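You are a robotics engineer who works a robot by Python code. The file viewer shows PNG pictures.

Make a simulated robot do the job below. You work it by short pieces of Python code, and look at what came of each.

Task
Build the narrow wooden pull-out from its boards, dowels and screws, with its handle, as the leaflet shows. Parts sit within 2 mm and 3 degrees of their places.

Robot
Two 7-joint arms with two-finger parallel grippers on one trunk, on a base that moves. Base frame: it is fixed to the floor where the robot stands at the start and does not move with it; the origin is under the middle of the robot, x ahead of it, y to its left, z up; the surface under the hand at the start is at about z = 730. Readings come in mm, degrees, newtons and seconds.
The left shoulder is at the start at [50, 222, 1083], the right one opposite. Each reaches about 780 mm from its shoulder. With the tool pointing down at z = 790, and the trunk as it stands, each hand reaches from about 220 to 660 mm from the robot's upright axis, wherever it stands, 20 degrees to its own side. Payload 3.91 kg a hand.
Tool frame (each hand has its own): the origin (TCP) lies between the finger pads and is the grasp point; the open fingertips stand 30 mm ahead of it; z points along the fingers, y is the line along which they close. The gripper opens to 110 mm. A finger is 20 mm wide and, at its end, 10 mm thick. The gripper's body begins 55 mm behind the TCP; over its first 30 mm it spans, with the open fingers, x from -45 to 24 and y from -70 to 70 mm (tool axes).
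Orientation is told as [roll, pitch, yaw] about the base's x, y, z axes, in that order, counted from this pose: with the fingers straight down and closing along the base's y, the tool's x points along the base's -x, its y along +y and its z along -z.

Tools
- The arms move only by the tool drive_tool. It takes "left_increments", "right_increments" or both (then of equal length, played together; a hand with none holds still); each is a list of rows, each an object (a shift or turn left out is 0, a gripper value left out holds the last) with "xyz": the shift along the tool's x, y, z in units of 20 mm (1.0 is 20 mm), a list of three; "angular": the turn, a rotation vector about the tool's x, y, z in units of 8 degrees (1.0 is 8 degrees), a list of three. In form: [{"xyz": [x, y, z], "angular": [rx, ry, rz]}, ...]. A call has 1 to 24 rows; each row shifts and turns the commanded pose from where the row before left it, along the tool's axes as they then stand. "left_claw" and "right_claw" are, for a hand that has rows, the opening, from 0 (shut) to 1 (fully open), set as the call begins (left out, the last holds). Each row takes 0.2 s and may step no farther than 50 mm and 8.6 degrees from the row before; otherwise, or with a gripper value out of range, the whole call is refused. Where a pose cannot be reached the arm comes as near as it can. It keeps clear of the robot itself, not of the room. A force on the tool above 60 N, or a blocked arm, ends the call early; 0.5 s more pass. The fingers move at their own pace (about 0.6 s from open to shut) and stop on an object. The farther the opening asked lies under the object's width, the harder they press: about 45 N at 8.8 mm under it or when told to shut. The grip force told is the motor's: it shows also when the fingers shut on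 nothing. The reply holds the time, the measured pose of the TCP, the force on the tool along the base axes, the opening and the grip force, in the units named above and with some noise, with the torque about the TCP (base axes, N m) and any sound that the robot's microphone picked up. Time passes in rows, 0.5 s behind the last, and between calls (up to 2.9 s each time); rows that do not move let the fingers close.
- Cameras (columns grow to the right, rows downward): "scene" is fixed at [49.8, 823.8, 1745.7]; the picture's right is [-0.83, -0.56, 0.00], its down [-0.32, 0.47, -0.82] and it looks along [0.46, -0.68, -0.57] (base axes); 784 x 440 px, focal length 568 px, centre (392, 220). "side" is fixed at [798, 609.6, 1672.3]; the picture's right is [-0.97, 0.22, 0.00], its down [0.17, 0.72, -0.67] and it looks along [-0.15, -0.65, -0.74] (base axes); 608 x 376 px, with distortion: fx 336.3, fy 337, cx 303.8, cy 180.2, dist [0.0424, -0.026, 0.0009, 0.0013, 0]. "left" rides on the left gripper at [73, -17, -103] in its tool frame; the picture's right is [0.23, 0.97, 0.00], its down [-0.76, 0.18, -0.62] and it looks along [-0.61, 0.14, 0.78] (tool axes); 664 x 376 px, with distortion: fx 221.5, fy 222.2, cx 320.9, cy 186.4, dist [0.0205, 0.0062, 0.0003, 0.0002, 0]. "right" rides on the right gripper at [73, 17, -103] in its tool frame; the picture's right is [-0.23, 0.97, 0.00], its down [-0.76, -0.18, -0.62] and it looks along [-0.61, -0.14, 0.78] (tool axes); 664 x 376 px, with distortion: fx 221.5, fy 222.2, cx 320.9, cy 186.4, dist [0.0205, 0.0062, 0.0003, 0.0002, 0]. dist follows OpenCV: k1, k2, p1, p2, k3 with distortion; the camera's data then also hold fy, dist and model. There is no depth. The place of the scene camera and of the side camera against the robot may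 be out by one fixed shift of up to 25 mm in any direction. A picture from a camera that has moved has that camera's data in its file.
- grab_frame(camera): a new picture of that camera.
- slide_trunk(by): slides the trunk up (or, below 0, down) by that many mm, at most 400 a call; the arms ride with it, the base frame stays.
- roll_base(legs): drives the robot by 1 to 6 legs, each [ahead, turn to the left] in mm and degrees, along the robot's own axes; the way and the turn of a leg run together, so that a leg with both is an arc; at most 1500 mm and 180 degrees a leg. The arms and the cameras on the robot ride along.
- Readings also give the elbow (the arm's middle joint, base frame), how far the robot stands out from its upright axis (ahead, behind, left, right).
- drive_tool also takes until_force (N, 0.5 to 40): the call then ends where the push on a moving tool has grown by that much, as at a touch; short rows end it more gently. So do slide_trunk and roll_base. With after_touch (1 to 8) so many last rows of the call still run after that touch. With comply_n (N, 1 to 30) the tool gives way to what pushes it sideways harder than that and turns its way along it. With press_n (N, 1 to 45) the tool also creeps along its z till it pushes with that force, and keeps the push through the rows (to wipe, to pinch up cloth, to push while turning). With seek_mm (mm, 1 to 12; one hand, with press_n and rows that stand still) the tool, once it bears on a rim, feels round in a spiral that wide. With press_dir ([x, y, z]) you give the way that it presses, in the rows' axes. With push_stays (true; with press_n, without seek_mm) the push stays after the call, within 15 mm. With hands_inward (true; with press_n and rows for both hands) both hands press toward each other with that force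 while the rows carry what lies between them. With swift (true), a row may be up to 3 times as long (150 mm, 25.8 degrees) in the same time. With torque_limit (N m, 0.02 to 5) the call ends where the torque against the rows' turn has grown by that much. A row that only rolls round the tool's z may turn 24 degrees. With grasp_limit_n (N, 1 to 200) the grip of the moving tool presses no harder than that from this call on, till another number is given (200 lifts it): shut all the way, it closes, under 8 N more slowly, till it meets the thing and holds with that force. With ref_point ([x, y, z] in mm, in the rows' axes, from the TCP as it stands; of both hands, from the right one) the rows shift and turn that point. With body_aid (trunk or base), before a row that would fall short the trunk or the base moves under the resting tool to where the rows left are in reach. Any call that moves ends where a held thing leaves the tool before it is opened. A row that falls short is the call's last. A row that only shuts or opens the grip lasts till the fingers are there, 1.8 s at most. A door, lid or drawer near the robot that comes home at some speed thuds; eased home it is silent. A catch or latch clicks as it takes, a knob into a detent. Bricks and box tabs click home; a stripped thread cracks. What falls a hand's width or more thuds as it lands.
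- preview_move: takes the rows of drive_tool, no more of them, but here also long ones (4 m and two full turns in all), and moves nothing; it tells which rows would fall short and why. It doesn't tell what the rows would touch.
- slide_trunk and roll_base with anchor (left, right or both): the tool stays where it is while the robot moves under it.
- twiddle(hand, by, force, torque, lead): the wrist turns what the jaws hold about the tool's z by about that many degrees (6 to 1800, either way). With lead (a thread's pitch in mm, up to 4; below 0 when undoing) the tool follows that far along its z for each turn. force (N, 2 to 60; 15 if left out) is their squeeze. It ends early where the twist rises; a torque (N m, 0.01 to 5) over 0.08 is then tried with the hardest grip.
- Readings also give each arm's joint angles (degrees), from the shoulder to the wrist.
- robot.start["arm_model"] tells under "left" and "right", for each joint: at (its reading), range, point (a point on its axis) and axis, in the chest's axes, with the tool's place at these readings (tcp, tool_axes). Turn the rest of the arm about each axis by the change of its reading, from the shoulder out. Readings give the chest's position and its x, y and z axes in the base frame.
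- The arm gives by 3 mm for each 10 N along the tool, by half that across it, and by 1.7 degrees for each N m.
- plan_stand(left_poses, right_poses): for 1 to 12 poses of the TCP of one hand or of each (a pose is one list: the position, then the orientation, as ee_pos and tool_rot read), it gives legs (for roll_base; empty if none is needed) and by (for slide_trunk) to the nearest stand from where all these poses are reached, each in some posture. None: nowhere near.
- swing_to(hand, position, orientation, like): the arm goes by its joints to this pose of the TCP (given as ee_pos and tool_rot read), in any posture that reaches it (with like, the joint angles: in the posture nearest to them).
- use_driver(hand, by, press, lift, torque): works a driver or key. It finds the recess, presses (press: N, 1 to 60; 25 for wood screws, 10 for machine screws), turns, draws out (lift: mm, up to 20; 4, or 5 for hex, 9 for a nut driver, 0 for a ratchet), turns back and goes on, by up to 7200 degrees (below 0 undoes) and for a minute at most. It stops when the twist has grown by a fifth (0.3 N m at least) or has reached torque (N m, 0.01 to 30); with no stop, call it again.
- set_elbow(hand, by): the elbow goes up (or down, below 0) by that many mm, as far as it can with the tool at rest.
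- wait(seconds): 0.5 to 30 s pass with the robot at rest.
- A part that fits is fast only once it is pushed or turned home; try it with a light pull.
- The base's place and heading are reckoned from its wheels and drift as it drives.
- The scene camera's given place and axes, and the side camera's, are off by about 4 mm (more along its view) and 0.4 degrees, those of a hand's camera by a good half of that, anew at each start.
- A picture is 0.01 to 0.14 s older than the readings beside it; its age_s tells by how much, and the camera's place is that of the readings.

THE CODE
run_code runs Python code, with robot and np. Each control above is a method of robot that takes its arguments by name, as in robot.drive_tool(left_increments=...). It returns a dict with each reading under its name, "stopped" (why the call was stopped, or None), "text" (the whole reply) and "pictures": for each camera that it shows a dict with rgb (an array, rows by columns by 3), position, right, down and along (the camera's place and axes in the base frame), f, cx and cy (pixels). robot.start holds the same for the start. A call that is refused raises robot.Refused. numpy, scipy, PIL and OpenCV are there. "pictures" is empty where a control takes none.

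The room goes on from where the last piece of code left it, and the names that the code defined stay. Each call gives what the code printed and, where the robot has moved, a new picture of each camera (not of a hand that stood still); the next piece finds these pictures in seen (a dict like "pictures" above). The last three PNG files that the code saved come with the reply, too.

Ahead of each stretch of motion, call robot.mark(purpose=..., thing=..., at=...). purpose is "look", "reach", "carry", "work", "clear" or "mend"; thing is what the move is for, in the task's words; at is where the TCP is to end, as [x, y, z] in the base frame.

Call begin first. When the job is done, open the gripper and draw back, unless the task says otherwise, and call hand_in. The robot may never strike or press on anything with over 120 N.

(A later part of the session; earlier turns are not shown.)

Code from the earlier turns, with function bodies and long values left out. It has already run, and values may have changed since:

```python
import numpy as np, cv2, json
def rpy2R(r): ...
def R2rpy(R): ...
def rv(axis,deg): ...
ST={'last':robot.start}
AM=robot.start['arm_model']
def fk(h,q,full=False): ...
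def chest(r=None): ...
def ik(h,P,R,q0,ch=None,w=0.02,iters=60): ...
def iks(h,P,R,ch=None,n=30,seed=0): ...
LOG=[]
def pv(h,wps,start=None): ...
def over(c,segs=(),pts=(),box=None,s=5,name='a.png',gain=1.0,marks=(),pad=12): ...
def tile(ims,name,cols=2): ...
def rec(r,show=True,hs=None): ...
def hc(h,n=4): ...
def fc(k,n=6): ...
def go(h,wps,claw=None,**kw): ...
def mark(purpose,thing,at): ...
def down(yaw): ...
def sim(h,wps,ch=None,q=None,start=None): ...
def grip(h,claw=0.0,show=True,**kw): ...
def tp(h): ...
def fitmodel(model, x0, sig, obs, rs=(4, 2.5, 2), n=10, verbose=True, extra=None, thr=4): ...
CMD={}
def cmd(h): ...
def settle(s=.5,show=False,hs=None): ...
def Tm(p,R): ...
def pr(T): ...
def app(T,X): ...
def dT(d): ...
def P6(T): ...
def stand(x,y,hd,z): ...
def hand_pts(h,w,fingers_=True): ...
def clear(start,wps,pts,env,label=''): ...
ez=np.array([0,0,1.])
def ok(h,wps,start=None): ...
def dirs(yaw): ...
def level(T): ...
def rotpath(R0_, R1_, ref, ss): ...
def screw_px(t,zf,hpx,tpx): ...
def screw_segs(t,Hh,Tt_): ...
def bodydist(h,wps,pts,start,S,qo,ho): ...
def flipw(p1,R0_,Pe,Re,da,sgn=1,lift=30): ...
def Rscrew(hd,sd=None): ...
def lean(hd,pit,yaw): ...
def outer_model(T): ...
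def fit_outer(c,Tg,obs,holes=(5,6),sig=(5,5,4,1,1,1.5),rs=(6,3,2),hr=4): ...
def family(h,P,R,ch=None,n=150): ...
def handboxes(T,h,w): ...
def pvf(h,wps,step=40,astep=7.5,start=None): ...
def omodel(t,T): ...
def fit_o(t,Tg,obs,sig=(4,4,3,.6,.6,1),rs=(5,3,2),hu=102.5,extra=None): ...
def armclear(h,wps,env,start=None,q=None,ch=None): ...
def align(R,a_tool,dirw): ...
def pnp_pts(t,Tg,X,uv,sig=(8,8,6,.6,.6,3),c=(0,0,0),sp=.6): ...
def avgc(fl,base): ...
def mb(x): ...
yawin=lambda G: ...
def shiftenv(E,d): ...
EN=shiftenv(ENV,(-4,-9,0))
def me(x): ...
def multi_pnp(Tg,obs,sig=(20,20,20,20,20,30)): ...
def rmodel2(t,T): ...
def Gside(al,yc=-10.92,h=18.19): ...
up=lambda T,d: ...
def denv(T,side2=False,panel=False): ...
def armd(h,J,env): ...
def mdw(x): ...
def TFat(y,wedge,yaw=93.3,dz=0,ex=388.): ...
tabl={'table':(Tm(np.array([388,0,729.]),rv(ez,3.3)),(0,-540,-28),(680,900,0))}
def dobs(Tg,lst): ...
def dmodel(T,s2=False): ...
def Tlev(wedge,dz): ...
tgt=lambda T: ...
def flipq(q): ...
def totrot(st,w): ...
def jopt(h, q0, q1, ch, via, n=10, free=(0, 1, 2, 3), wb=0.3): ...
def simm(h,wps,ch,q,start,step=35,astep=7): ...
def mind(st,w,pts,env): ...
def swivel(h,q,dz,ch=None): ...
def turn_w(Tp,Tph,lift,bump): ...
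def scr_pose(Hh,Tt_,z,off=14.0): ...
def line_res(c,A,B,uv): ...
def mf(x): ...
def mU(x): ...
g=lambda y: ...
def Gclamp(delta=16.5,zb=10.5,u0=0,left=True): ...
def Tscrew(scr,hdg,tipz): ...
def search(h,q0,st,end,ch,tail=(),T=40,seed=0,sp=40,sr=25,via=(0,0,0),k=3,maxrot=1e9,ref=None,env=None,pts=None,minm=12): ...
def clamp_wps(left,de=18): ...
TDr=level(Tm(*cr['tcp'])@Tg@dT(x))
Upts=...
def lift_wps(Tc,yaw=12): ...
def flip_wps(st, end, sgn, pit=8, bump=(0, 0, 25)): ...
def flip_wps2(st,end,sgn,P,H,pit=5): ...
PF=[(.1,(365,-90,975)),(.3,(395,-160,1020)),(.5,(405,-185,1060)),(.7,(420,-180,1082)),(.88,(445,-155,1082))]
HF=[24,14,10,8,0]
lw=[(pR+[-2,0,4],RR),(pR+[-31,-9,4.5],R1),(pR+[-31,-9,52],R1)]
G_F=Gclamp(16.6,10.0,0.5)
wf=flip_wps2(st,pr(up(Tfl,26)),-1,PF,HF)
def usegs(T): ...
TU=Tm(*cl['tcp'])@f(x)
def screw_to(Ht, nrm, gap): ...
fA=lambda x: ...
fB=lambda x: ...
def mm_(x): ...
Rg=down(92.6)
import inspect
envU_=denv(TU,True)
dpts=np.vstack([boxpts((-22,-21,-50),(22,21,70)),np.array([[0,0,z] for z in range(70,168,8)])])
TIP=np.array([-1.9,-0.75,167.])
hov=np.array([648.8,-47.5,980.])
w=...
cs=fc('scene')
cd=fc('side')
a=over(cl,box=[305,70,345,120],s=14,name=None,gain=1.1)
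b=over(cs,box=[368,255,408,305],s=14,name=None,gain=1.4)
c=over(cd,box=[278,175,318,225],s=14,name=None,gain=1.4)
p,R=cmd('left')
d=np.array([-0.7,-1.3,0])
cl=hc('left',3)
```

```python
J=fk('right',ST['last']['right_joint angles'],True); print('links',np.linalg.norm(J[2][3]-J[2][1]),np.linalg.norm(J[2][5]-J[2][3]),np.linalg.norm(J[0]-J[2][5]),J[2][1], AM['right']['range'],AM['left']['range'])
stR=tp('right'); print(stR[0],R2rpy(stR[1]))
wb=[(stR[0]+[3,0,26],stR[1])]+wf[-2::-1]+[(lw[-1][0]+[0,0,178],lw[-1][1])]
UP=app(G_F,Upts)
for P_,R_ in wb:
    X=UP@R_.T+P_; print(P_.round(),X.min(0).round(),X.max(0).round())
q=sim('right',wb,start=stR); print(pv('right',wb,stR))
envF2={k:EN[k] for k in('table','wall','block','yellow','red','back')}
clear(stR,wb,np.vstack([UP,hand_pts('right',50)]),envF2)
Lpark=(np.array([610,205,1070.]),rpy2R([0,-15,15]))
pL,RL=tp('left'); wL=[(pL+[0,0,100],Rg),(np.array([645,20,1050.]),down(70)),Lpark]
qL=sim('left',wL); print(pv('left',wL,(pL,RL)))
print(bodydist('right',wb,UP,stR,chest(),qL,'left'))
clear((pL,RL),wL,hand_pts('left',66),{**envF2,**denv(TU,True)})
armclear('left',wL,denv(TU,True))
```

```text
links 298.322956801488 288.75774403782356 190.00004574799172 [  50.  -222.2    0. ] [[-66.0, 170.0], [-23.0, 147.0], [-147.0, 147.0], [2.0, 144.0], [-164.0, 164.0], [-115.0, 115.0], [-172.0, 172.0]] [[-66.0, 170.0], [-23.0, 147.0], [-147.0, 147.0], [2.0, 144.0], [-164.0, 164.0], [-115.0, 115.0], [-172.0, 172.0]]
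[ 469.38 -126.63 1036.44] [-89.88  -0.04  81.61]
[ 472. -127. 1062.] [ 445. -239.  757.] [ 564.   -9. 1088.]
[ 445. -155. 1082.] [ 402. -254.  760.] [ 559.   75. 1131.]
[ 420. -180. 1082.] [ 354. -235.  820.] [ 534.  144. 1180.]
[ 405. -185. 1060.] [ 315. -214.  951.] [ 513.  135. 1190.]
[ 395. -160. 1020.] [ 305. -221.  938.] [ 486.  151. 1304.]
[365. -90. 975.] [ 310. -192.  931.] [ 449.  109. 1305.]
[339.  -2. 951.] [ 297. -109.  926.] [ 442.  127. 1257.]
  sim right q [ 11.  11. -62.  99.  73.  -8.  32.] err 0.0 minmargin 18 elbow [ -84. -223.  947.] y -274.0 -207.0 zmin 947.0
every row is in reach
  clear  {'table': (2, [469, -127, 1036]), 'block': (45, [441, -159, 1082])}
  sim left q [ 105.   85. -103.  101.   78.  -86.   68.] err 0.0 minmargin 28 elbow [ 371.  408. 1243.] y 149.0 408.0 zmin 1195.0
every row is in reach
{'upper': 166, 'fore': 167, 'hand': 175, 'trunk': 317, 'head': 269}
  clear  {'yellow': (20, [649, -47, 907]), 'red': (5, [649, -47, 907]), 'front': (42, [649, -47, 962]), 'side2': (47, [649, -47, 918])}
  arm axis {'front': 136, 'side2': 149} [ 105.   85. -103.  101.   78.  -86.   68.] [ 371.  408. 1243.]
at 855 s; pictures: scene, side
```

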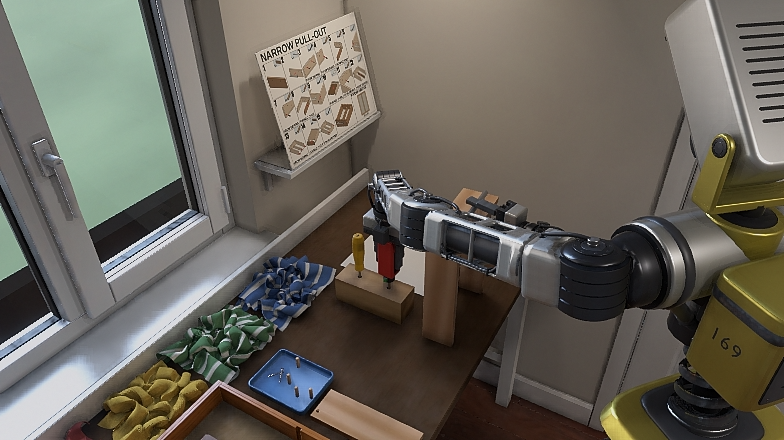

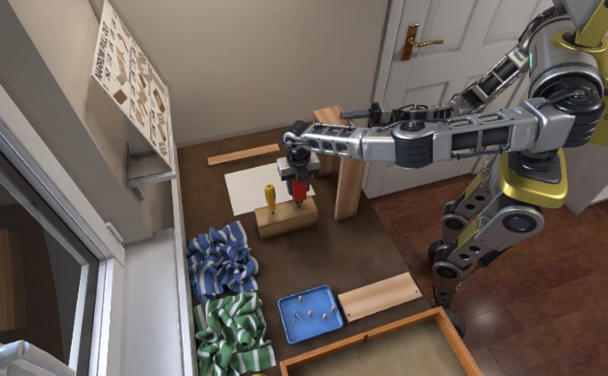

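```python
Lpark=(np.array([620,240,1070.]),rpy2R([0,-15,15]))
mark('clear','electric driver',Lpark[0])
CMD['left']=tp('left'); pL,RL=cmd('left')
r=grip('left',0.6,show=False); CMD['left']=(pL,RL)
wL=[(pL+[0,0,100],Rg),(np.array([645,30,1050.]),down(68)),Lpark]
assert ok('left',wL,cmd('left'))
r=go('left',wL,step=35)
```

```text
t=859.9 stopped=None
  L p=[ 620.9  239.3 1070.6] rpy=[  0.2 -15.1  15.2] F=[0.0, 0.3, 0.0] T=[0.01, 0.01, -0.05] w=65.9 g=0.0 q=[99, 89, -97, 98, 77, -85, 62] el=[360, 417, 1239]
  | stops so far: 2, the hardest at 65 N
  err left [-0.91  0.69 -0.57] 0.31
at 860 s; pictures: scene, left, side
```

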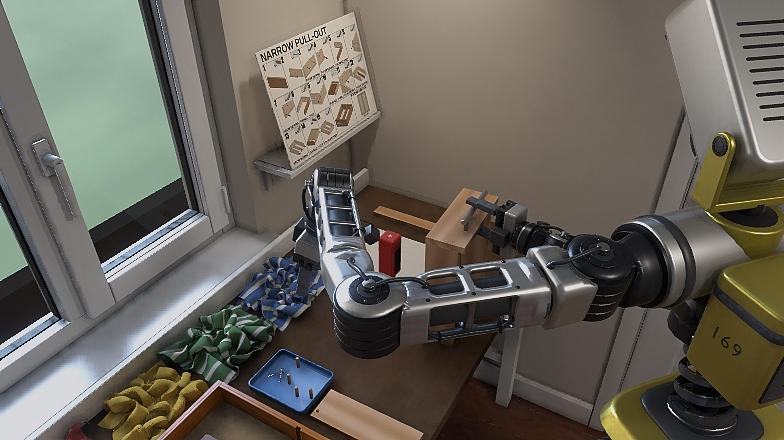

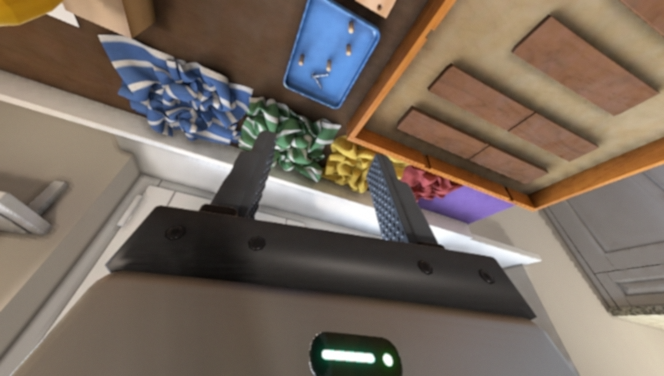

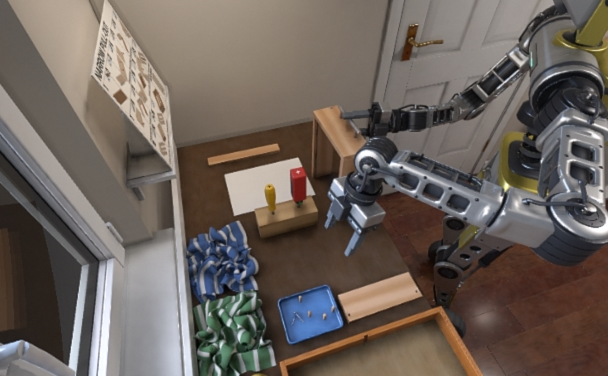

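```python
CMD['right']=tp('right'); stR=cmd('right')
wb=[(stR[0]+[3,0,26],stR[1])]+wf[-2::-1]+[(lw[-1][0]+[0,0,178],lw[-1][1])]
print(bodydist('right',wb,UP,stR,chest(),ST['last']['left_joint angles'],'left'))
assert ok('right',wb,stR)
mark('carry','front with the sides',[370,6,721])
r=go('right',wb,step=25,astep=6)
```

```text
{'upper': 169, 'fore': 188, 'hand': 196, 'trunk': 317, 'head': 270}
t=870.7 stopped=None
  R p=[341.   -2.9 947.3] rpy=[ 89.7  -0.3 -57.4] F=[-0.4, 1.3, -6.5] T=[-0.09, 0.24, 0.03] w=50.3 g=45.3 q=[10, 10, -61, 100, 71, -10, 33] el=[-86, -219, 940]
  | stops so far: 2, the hardest at 65 N
  err right [-1.7   0.44  4.1 ] 0.44
at 871 s; pictures: scene, right, side
```

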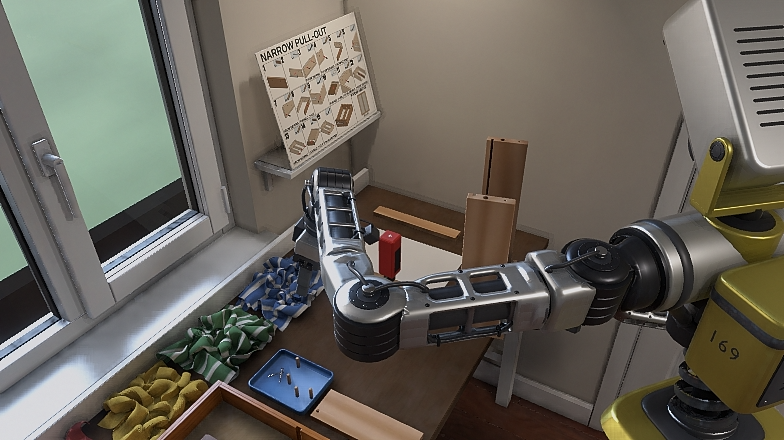

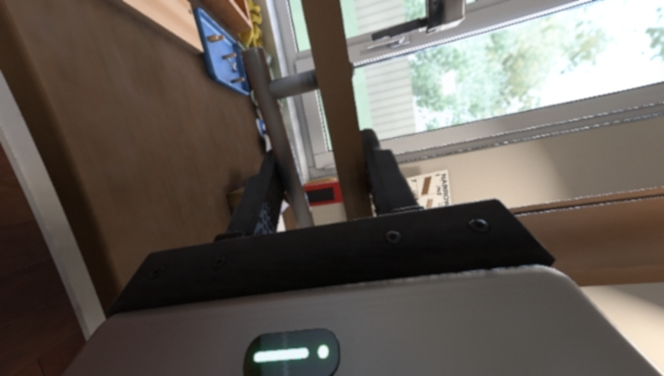

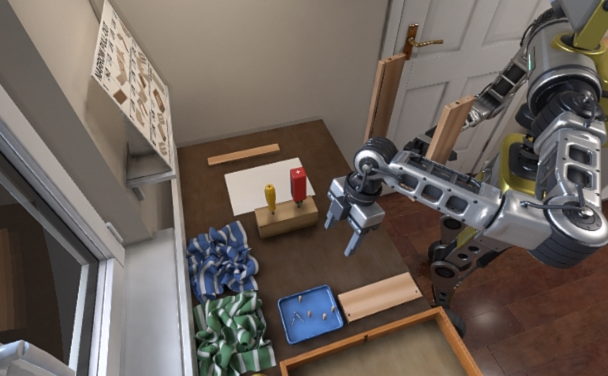

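```python
cr=hc('right',4); Tf=Tm(*cr['tcp'])@G_F
print(P6(Tf))
over(cr,segs=usegs(Tf),box=[100,0,664,300],s=2.5,name='a.png',gain=1.8)
cd=fc('side'); cs=fc('scene')
tile([over(cs,segs=usegs(Tf),box=[440,120,560,340],s=4,name=None),over(cd,segs=usegs(Tf),box=[340,40,500,230],s=4,name=None)],'b.png')
```

```text
[413.49189554406206, 20.229952072030947, 972.618173581159, 179.8721637767097, -0.38188295988230725, -74.05825035706789]
at 875 s; pictures: a.png, b.png
```

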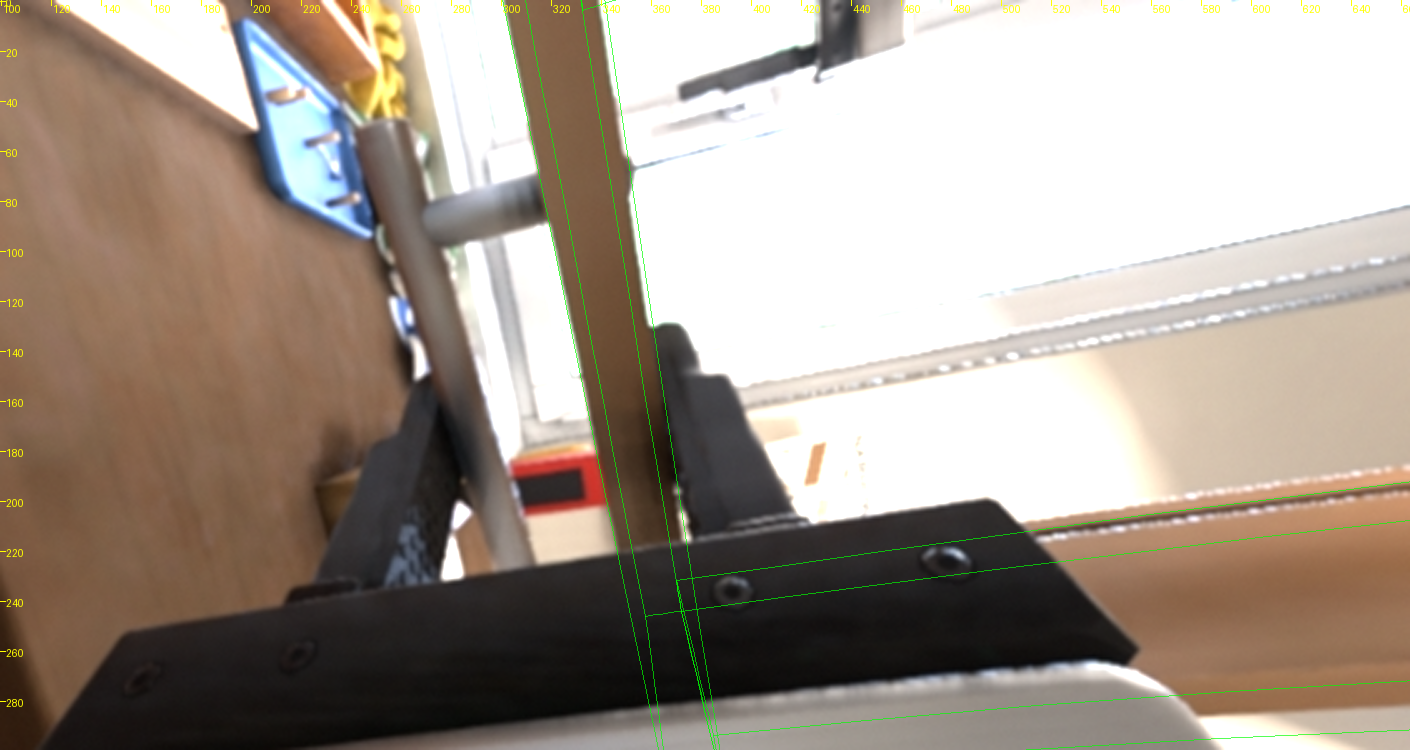

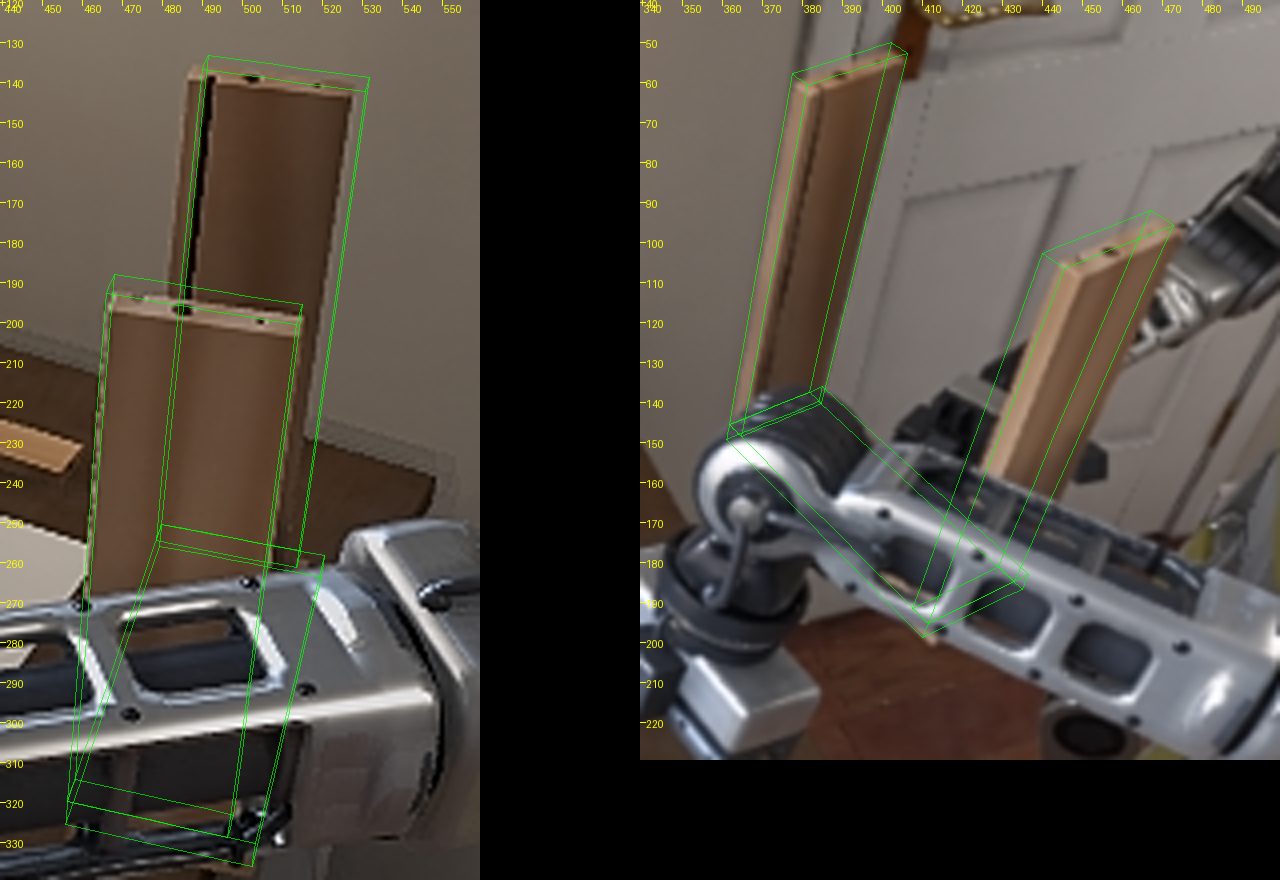

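```python
p,R=tp('right')
clear((p,R),[(p-[0,0,178],R)],np.vstack([UP,hand_pts('right',50)]),envF2)
pl,Rl=tp('left'); clear((pl,Rl),[(pl-[0,0,178],Rl)],hand_pts('left',66),EN)
r=rec(robot.slide_trunk(by=-178)); CMD.clear()
cr=hc('right',4); Tf=Tm(*cr['tcp'])@G_F
print(P6(Tf),chest()[0])
d_,n_=dirs(93.3); E0=np.array([388,0,729.])
over(cr,segs=usegs(Tf)+[[E0-d_*300,E0+d_*300],[E0-d_*300-[0,0,25],E0+d_*300-[0,0,25]]],box=[100,0,664,300],s=2.5,name='a.png',gain=1.8)
```

```text
clear  {'table': (14, [341, -3, 770])}
  clear  {}
t=879.6 stopped=None
  L p=[621.  238.4 891. ] rpy=[  0.4 -14.9  15.2] F=[-0.4, 0.5, 0.1] T=[0.0, 0.0, 0.0] w=65.9 g=0.2 q=[102, 89, -98, 97, 78, -87, 61] el=[358, 421, 1055]
  R p=[340.6  -2.5 770.3] rpy=[ 89.9  -0.3 -57.5] F=[0.2, -0.3, -8.3] T=[-0.12, 0.24, -0.02] w=50.3 g=45.2 q=[9, 10, -60, 100, 72, -11, 31] el=[-91, -216, 763]
  | stops so far: 2, the hardest at 65 N
[412.8868111098307, 20.72798573336386, 795.327923058689, 179.97997756946154, -0.33223720715922883, -74.0851767771089] [ -13.1   53.5 1053. ]
at 880 s; pictures: scene, right, left, side, a.png
```

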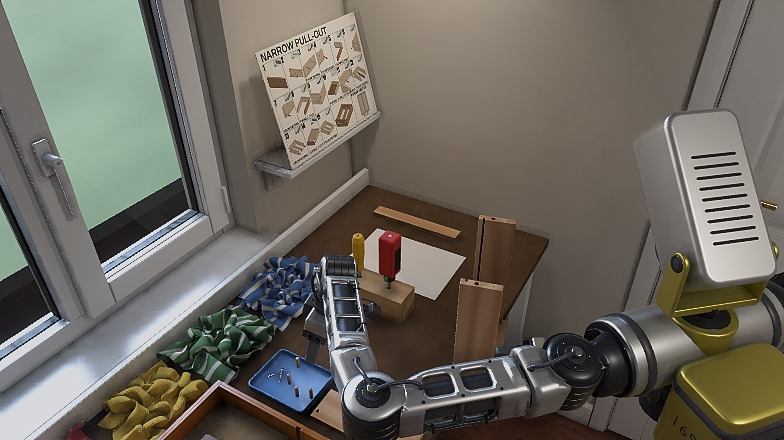

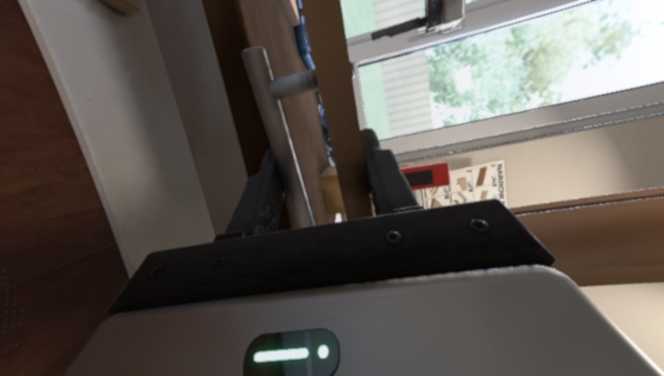

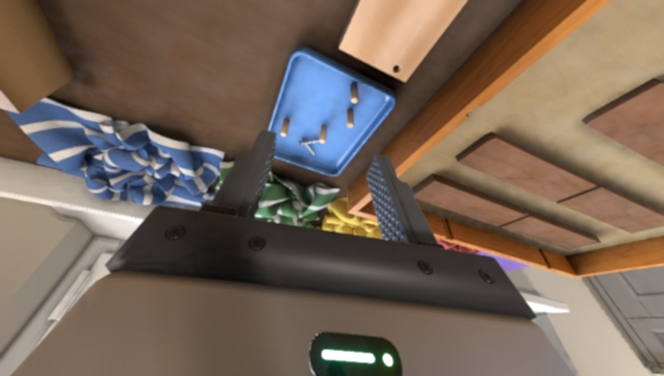

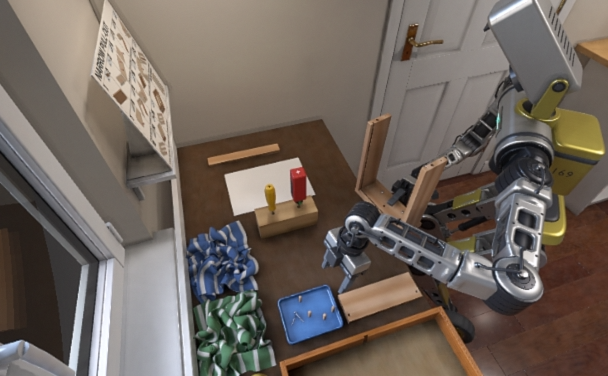

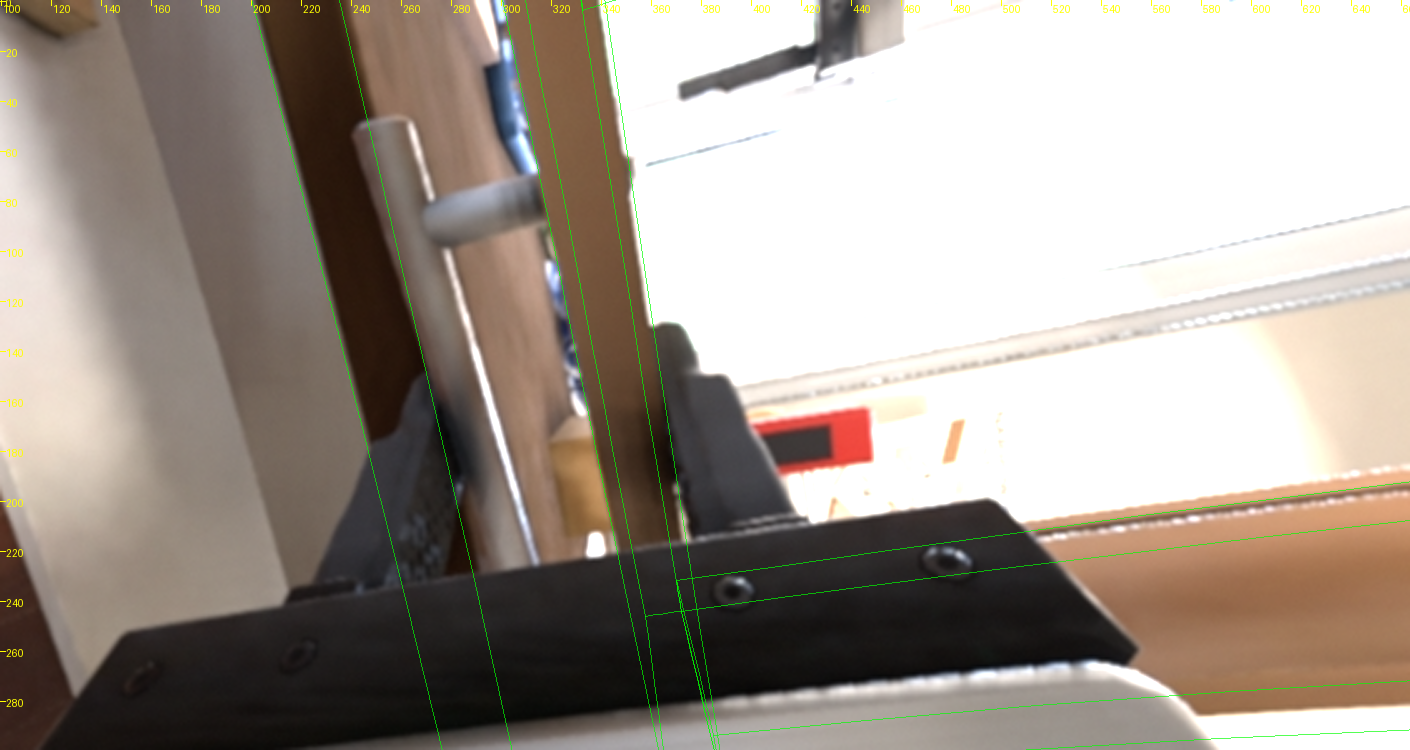

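```python
p,R=cmd('right'); R1=rpy2R([90,0,-57.5]); R2=rpy2R([90,0,-70.7])
w=[(np.array([340,-2.5,730.]),R1),(np.array([343,-1.5,723.5]),R1),(np.array([368.5,7.5,723.3]),R2)]
assert ok('right',w,cmd('right'))
r=go('right',w,step=10,astep=3,until_force=8)
cr=hc('right',4); Tf=Tm(*cr['tcp'])@G_F; print(P6(Tf))
over(cr,segs=usegs(Tf)+[[E0-d_*300,E0+d_*300],[E0-d_*300-[0,0,25],E0+d_*300-[0,0,25]]],box=[100,0,664,300],s=2.5,name='a.png',gain=1.8)
```

```text
t=885.9 stopped=None
  R p=[369.    9.2 723.5] rpy=[ 90.    0.4 -70.7] F=[-0.2, 0.2, -7.5] T=[-0.03, 0.22, 0.0] w=50.3 g=45.1 q=[14, 5, -72, 86, 88, 15, 18] el=[-55, -207, 765]
  | stops so far: 2, the hardest at 65 N
  err right [-0.46 -1.65 -0.16] 0.37
[444.7008525834472, 15.011082806269457, 748.3084052871756, 179.83638676846502, 0.27520438042390705, -87.30090939474759]
at 886 s; pictures: scene, right, side, a.png
```

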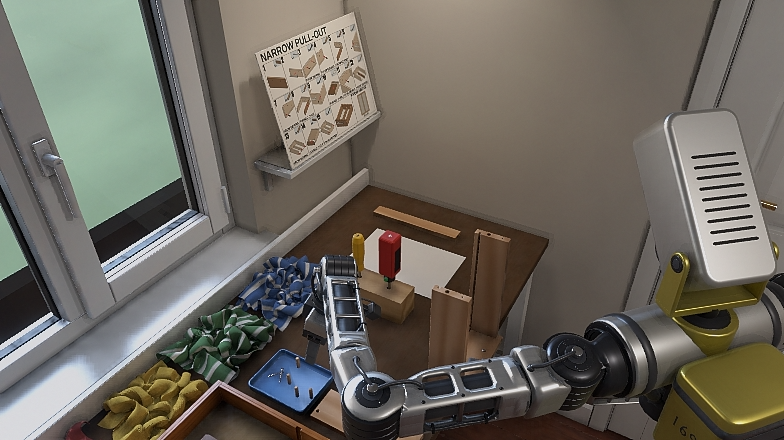

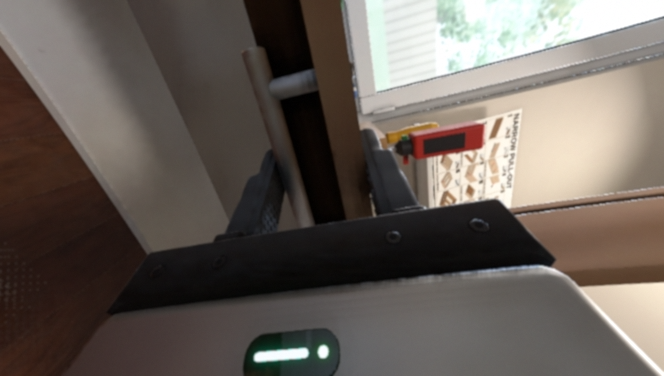

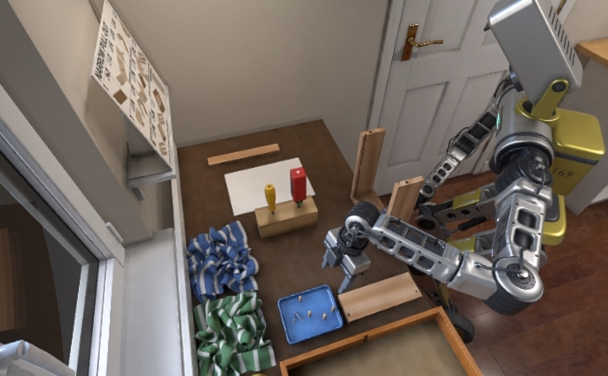

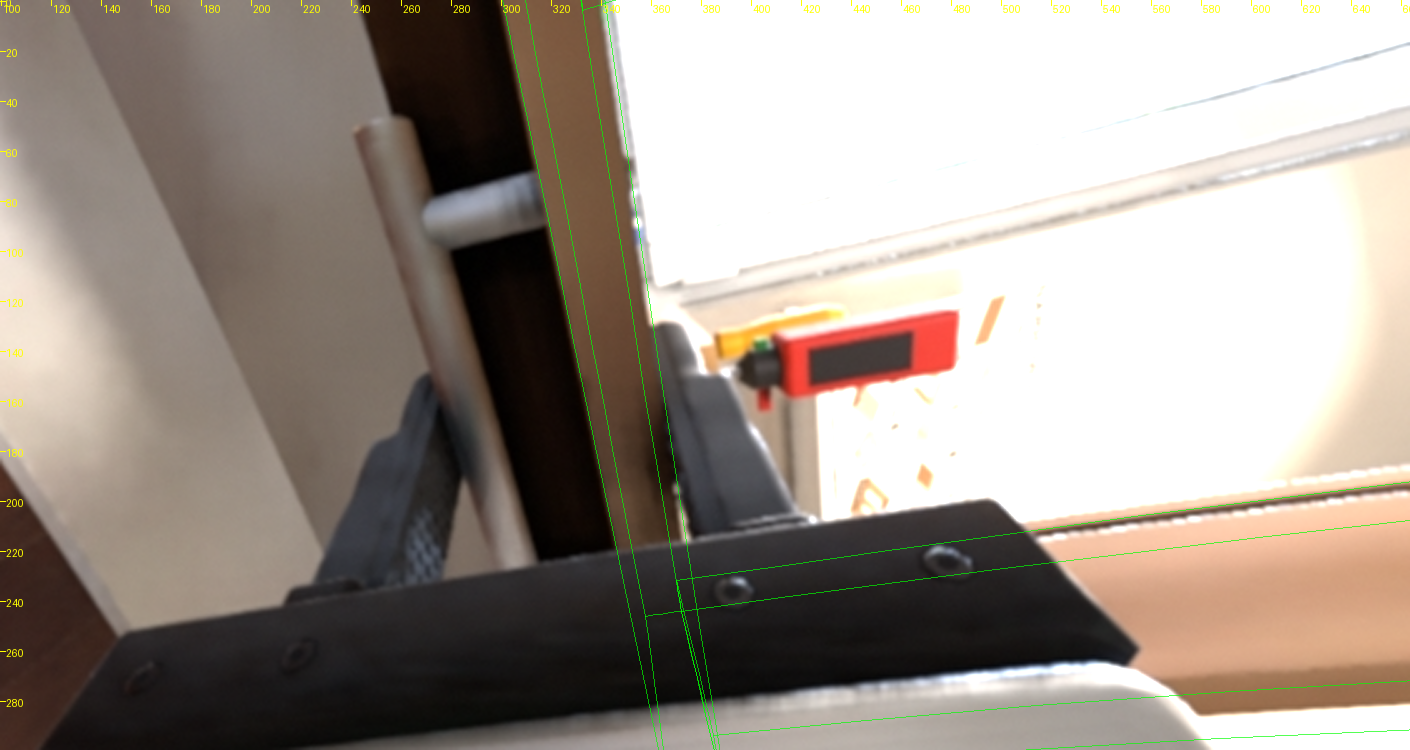

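```python
p,R=cmd('right')
r=go('right',[(p+[0.7,0,-8],R)],step=1.5,until_force=6.5,ease=False)
settle(0.5,True,['right'])
cr=hc('right',3); Tf=Tm(*cr['tcp'])@G_F; print(P6(Tf))
```

```text
t=889.8 stopped=None
  R p=[369.7   7.8 721.1] rpy=[ 90.5   0.1 -70.6] F=[-1.9, -1.4, 2.5] T=[-0.05, 0.01, 0.08] w=50.3 g=44.5 q=[16, 5, -74, 84, 84, 17, 23] el=[-49, -212, 768]
  | stops so far: 2, the hardest at 65 N
  err right [-0.5  -0.33 -5.81] 0.51
t=890.5 stopped=None
  R p=[369.7   7.8 721.1] rpy=[ 90.5   0.1 -70.6] F=[-1.8, -0.9, 3.4] T=[-0.09, 0.03, 0.04] w=50.3 g=45.2 q=[16, 5, -75, 84, 84, 17, 23] el=[-47, -217, 766]
  | stops so far: 2, the hardest at 65 N
[445.18321065784664, 13.722275687565219, 746.9453156931453, -179.53373839764384, 0.21736239075992086, -87.24526108033794]
at 891 s; pictures: scene, right, side
```

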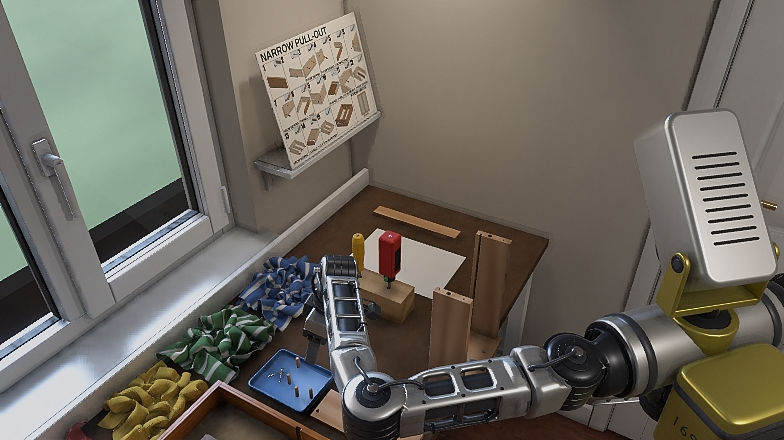

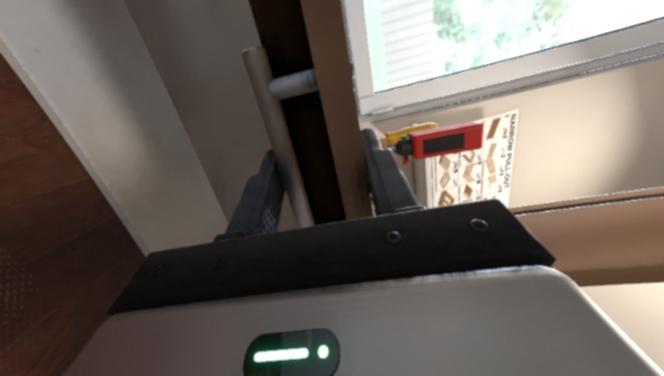

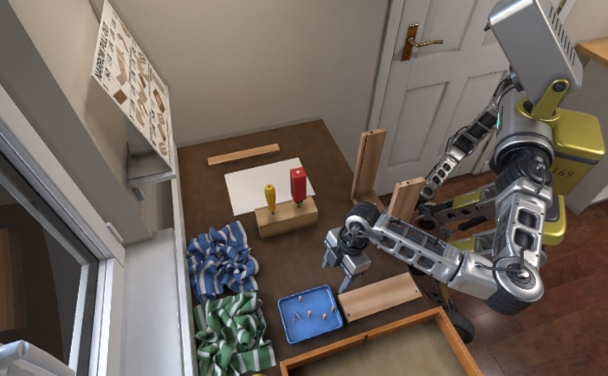

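```python
TDw=level(Tf); TDw[2,3]=744; print(TDw.round(2))
prev=None
for e in LOG:
    b=tuple(np.round(e['robot x, y, heading'],0)); c=round(e['chest position'][2],-1)
    if prev is None or np.abs(np.array(b)-np.array(prev[0])).max()>3 or abs(c-prev[1])>25:
        print(round(e['t']),b,e['chest position'],e['stands out'],e['stopped']); prev=(b,c)
cs=fc('scene'); cd=fc('side')
over(cd,box=[330,100,608,376],s=4,name='a.png',gain=1.6)
over(cs,box=[340,170,784,440],s=3,name='b.png',gain=1.6)
```

```text
[[ -0.05  -1.     0.   445.18]
 [  1.    -0.05   0.    13.72]
 [  0.     0.     1.   744.  ]
 [  0.     0.     0.     1.  ]]
4 (np.float64(1.0), np.float64(4.0), np.float64(0.0)) [0.8, -0.2, 1083.5] [791.0, 293.0, 518.0, 416.0] None
6 (np.float64(200.0), np.float64(2.0), np.float64(0.0)) [199.7, 1.3, 1083.5] [792.0, 293.0, 518.0, 416.0] None
7 (np.float64(196.0), np.float64(-1.0), np.float64(0.0)) [200.2, 1.4, 1083.5] [761.0, 293.0, 518.0, 476.0] None
16 (np.float64(263.0), np.float64(8.0), np.float64(12.0)) [263.9, 6.1, 1084.7] [580.0, 293.0, 518.0, 519.0] stopped in leg 1: the robot was blocked (the scanner: something stands in the base's way); the commanded pose is now the measured one
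66 (np.float64(135.0), np.float64(41.0), np.float64(-8.0)) [133.6, 37.3, 1084.9] [500.0, 293.0, 543.0, 293.0] None
108 (np.float64(135.0), np.float64(41.0), np.float64(-8.0)) [133.9, 37.8, 1161.4] [564.0, 293.0, 489.0, 520.0] None
127 (np.float64(-122.0), np.float64(76.0), np.float64(-8.0)) [-123.5, 72.7, 1156.1] [564.0, 293.0, 403.0, 521.0] None
129 (np.float64(-126.0), np.float64(75.0), np.float64(-8.0)) [-124.3, 71.9, 1058.5] [564.0, 293.0, 396.0, 521.0] None
230 (np.float64(-17.0), np.float64(52.0), np.float64(-37.0)) [-14.7, 52.7, 1056.4] [553.0, 293.0, 424.0, 293.0] None
409 (np.float64(-17.0), np.float64(52.0), np.float64(-37.0)) [-15.2, 53.2, 1230.3] [505.0, 293.0, 647.0, 318.0] None
599 (np.float64(-17.0), np.float64(52.0), np.float64(-37.0)) [-15.4, 52.0, 1056.5] [492.0, 293.0, 605.0, 308.0] None
628 (np.float64(-55.0), np.float64(81.0), np.float64(-37.0)) [-51.4, 79.8, 1057.6] [486.0, 293.0, 611.0, 312.0] None
666 (np.float64(-55.0), np.float64(82.0), np.float64(-37.0)) [-51.7, 79.6, 1137.4] [611.0, 293.0, 611.0, 328.0] None
668 (np.float64(71.0), np.float64(-8.0), np.float64(-38.0)) [69.9, -10.9, 1138.6] [610.0, 293.0, 611.0, 329.0] None
717 (np.float64(-14.0), np.float64(53.0), np.float64(-37.0)) [-15.0, 52.5, 1132.1] [536.0, 293.0, 642.0, 293.0] None
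718 (np.float64(-14.0), np.float64(53.0), np.float64(-37.0)) [-14.5, 52.4, 1052.7] [536.0, 293.0, 642.0, 293.0] None
743 (np.float64(-14.0), np.float64(53.0), np.float64(-37.0)) [-14.9, 52.4, 1231.5] [537.0, 293.0, 643.0, 316.0] None
880 (np.float64(-14.0), np.float64(53.0), np.float64(-37.0)) [-13.1, 53.5, 1053.0] [444.0, 293.0, 576.0, 316.0] None
at 894 s; pictures: a.png, b.png
```

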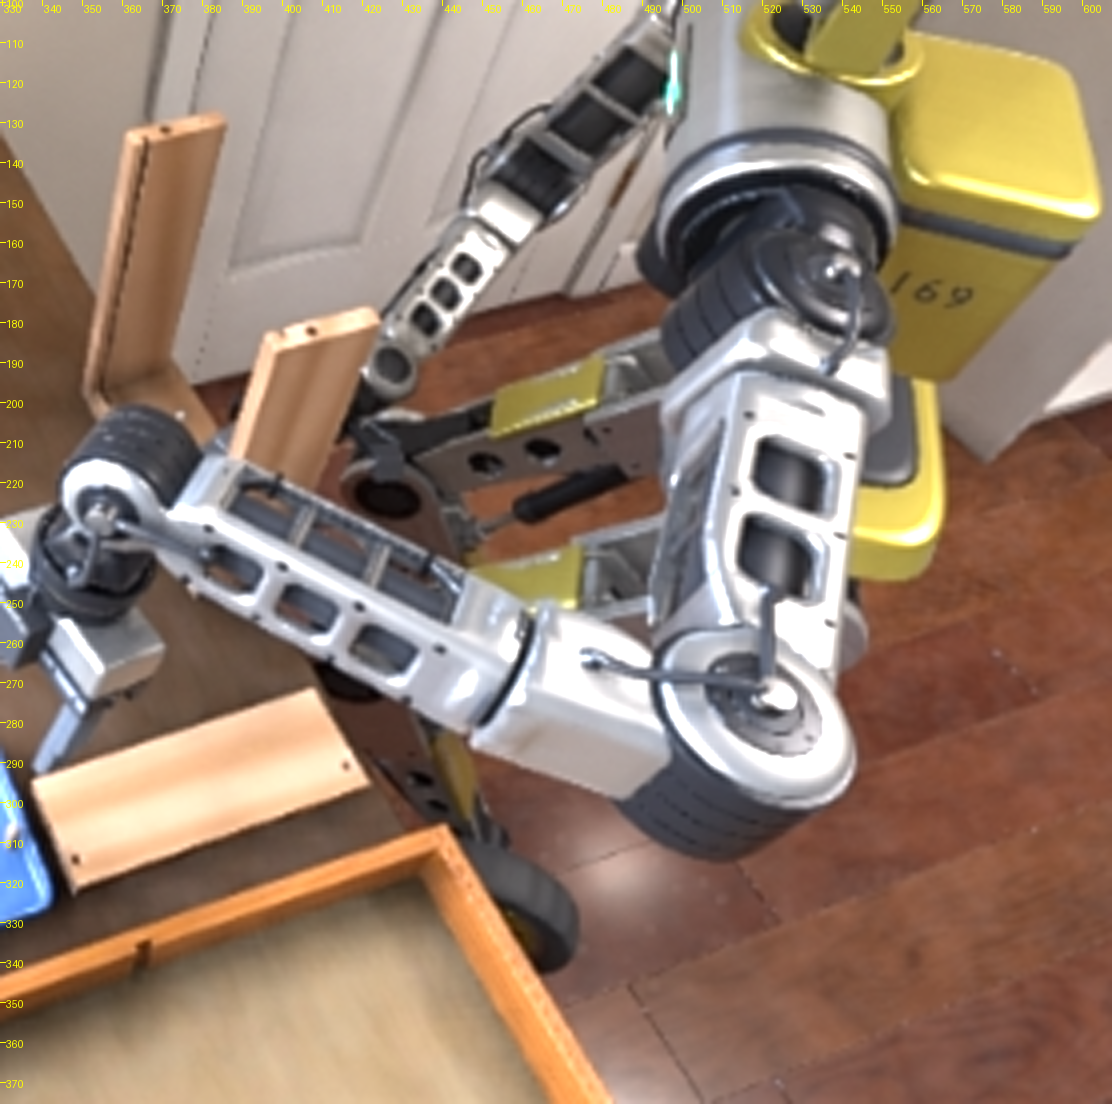

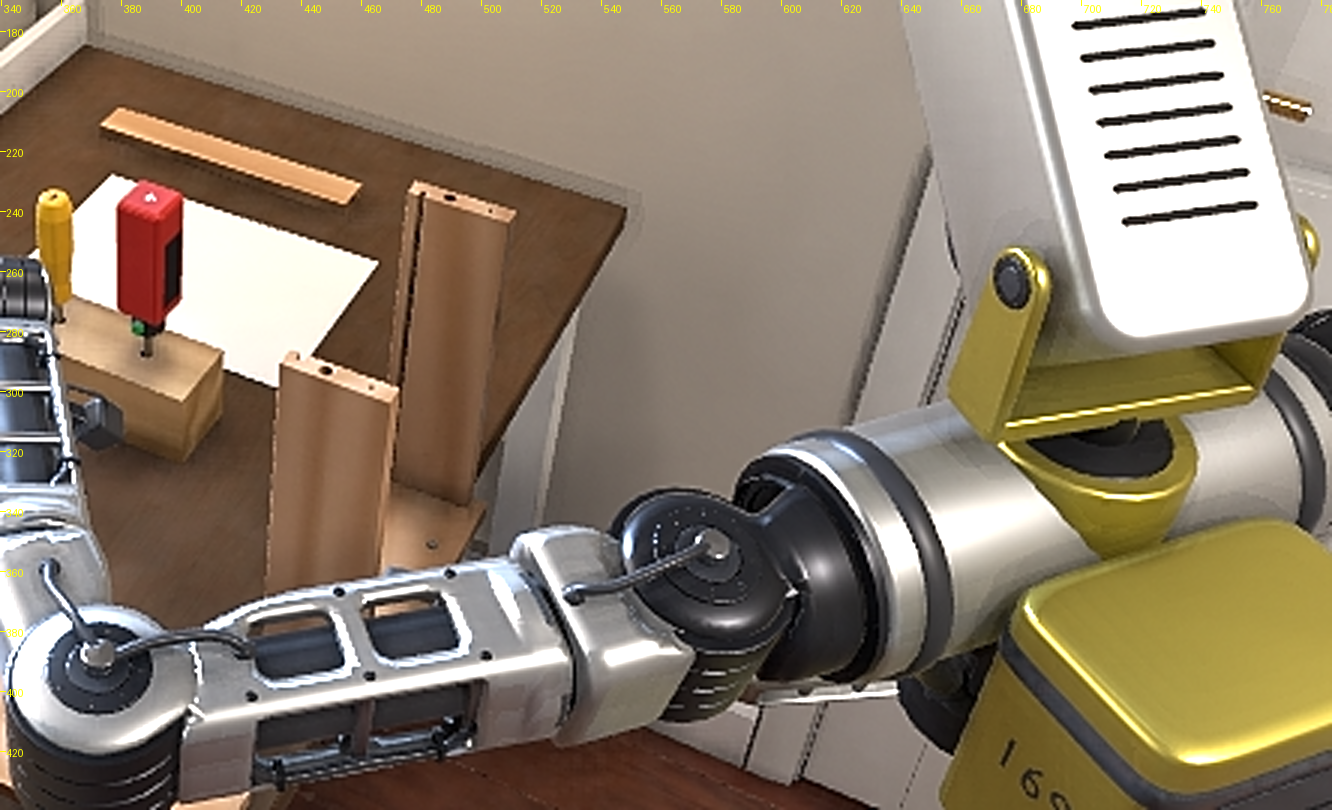

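```python
PC=np.array([[570,-135,732],[586,-336,732],[880,-317,732],[860,-115,732.]])
def pmodel(x,L=None):
    cx,cy,yaw,L,W=x; a,b=np.array([np.cos(np.radians(yaw)),np.sin(np.radians(yaw)),0]),np.array([-np.sin(np.radians(yaw)),np.cos(np.radians(yaw)),0]); c=np.array([cx,cy,732.])
    P=[c-a*L/2+b*W/2,c-a*L/2-b*W/2,c+a*L/2-b*W/2,c+a*L/2+b*W/2]
    return {'near':(P[0],P[1]),'right':(P[1],P[2]),'far':(P[2],P[3]),'left':(P[3],P[0])}
xp=fitmodel(pmodel,[724,-226,4.2,292,202],[20,20,5,10,10],[(cd,'near',(.1,.9)),(cd,'right',(.05,.95)),(cd,'far',(.05,.95)),(cd,'left',(.02,.2)),(cs,'near',(.25,.95)),(cs,'right',(.05,.6)),(cs,'far',(.05,.25))])
E_=pmodel(xp); tile([over(cd,segs=[list(v) for v in E_.values()],box=[200,135,335,225],s=6,name=None),over(cs,segs=[list(v) for v in E_.values()],box=[340,215,475,305],s=6,name=None)],'a.png')
def Gpan(al,inset=14,b0=0):
    # panel frame (x=a along length from held edge, y=b, z=white normal, origin: middle of held edge, mid thickness) -> tool pose in it
    c,s=np.cos(np.radians(al)),np.sin(np.radians(al)); z=np.array([c,s,0]); y=np.array([0,0,-1.]); return Tm(np.array([inset,b0,0.]),np.stack([np.cross(y,z),y,z],1))
def Tpan_in(TD,h):  # lower edge h above the sides' tops
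    R_=np.stack([-TD[:3,2],np.cross(TD[:3,1],-TD[:3,2]),TD[:3,1]],1); return Tm(app(TD,[0,10.65,280+h+292]),R_)
def Tpan_flat(x,y,yaw): return Tm(np.array([x,y,730.5]),rv(ez,yaw))
for S_ in [(70,-11,-37.5),(102,-4,-15),(110,10,-5),(60,15,-15),(140,0,-5)]:
  for al in (-25,-35):
    ch=stand(*S_,1244); G=Gpan(al)
    s=iks('right',*pr(Tpan_in(TDw,10)@G),ch,n=25); s2=iks('right',*pr(Tpan_flat(352,-260,3.5)@G),ch,n=25)
    print(S_,al,'hover',[(round(m),q.round().astype(int).tolist(),e.round().astype(int).tolist()) for m,q,e in s[:2]]); print('      pinch',[(round(m),q.round().astype(int).tolist(),e.round().astype(int).tolist()) for m,q,e in s2[:2]])
```

```text
fit [ 726.93 -214.21    5.24  291.99  201.43] [('near', 10, 0.17, 0.11), ('right', 10, 0.09, 0.07), ('far', 10, -0.08, 0.05), ('left', 10, 0.0, 0.08), ('near', 10, -0.12, 0.07), ('right', 10, -0.08, 0.05), ('far', 10, 0.08, 0.0)]
(70, -11, -37.5) -25 hover []
      pinch [(27, [9, 4, -69, 45, -114, -59, 56], [13, -253, 950]), (26, [28, 3, -121, 45, -64, -79, 57], [80, -295, 976])]
(70, -11, -37.5) -35 hover [(6, [124, -17, -85, 59, 147, -79, 130], [222, -273, 1400]), (6, [131, -17, -96, 58, -18, 75, -57], [206, -261, 1427])]
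      pinch [(23, [14, 0, -84, 39, -90, -72, 51], [45, -247, 956]), (20, [26, -3, -120, 39, 124, 84, -125], [89, -267, 973])]
(102, -4, -15) -25 hover [(32, [128, 9, -88, 87, -42, 77, -27], [312, -320, 1426]), (32, [137, 9, -99, 87, -30, 71, -34], [285, -310, 1458])]
      pinch [(33, [-16, 10, -34, 61, 50, 60, -122], [21, -255, 956]), (33, [-16, 10, -34, 61, 50, 60, -122], [20, -254, 956])]
(102, -4, -15) -35 hover [(38, [125, 15, -88, 92, -39, 67, -29], [309, -347, 1413]), (37, [131, 14, -96, 92, -31, 64, -34], [292, -342, 1436])]
      pinch [(25, [-16, 2, -27, 59, 50, 63, -126], [29, -218, 953]), (25, [-16, 2, -26, 59, 49, 63, -125], [29, -215, 953])]
(110, 10, -5) -25 hover [(37, [126, 23, -85, 99, -46, 78, -16], [357, -334, 1411]), (29, [141, 22, -104, 99, -31, 69, -28], [311, -325, 1462])]
      pinch [(33, [-24, 10, -24, 65, 49, 63, -119], [35, -251, 967]), (33, [-24, 10, -24, 65, 49, 63, -119], [35, -251, 967])]
(110, 10, -5) -35 hover [(40, [128, 29, -90, 104, -41, 66, -21], [342, -361, 1410]), (37, [133, 29, -97, 104, -35, 63, -26], [327, -358, 1428])]
      pinch [(26, [-23, 3, -18, 63, 50, 65, -123], [41, -216, 963]), (25, [-23, 2, -17, 63, 49, 65, -122], [41, -212, 963])]
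(60, 15, -15) -25 hover [(31, [124, 8, -89, 79, -44, 81, -33], [281, -298, 1413]), (30, [135, 7, -103, 79, -29, 75, -42], [252, -285, 1452])]
      pinch [(38, [8, 22, -78, 58, -86, -77, 52], [71, -313, 964]), (33, [-10, 10, -33, 58, 52, 57, -121], [9, -242, 950])]
(60, 15, -15) -35 hover [(36, [120, 13, -87, 83, -42, 74, -34], [282, -326, 1394]), (36, [128, 13, -97, 83, -32, 69, -41], [264, -320, 1423])]
      pinch [(26, [-9, 3, -27, 55, 53, 60, -126], [20, -208, 947]), (25, [-10, 2, -25, 55, 51, 60, -125], [19, -204, 948])]
(140, 0, -5) -25 hover [(39, [128, 23, -83, 104, -46, 76, -11], [383, -342, 1418]), (36, [134, 23, -91, 104, -40, 72, -16], [362, -342, 1441])]
      pinch [(33, [-27, 10, -24, 65, 48, 66, -118], [49, -257, 974]), (32, [-27, 9, -24, 65, 47, 66, -118], [48, -256, 974])]
(140, 0, -5) -35 hover [(35, [128, 29, -87, 109, -42, 65, -15], [371, -370, 1411]), (35, [113, 26, -69, 109, -55, 75, -5], [411, -361, 1358])]
      pinch [(25, [-27, 2, -18, 64, 48, 68, -122], [53, -219, 970]), (25, [-27, 2, -18, 64, 48, 68, -121], [53, -219, 970])]
at 894 s; pictures: a.png
```

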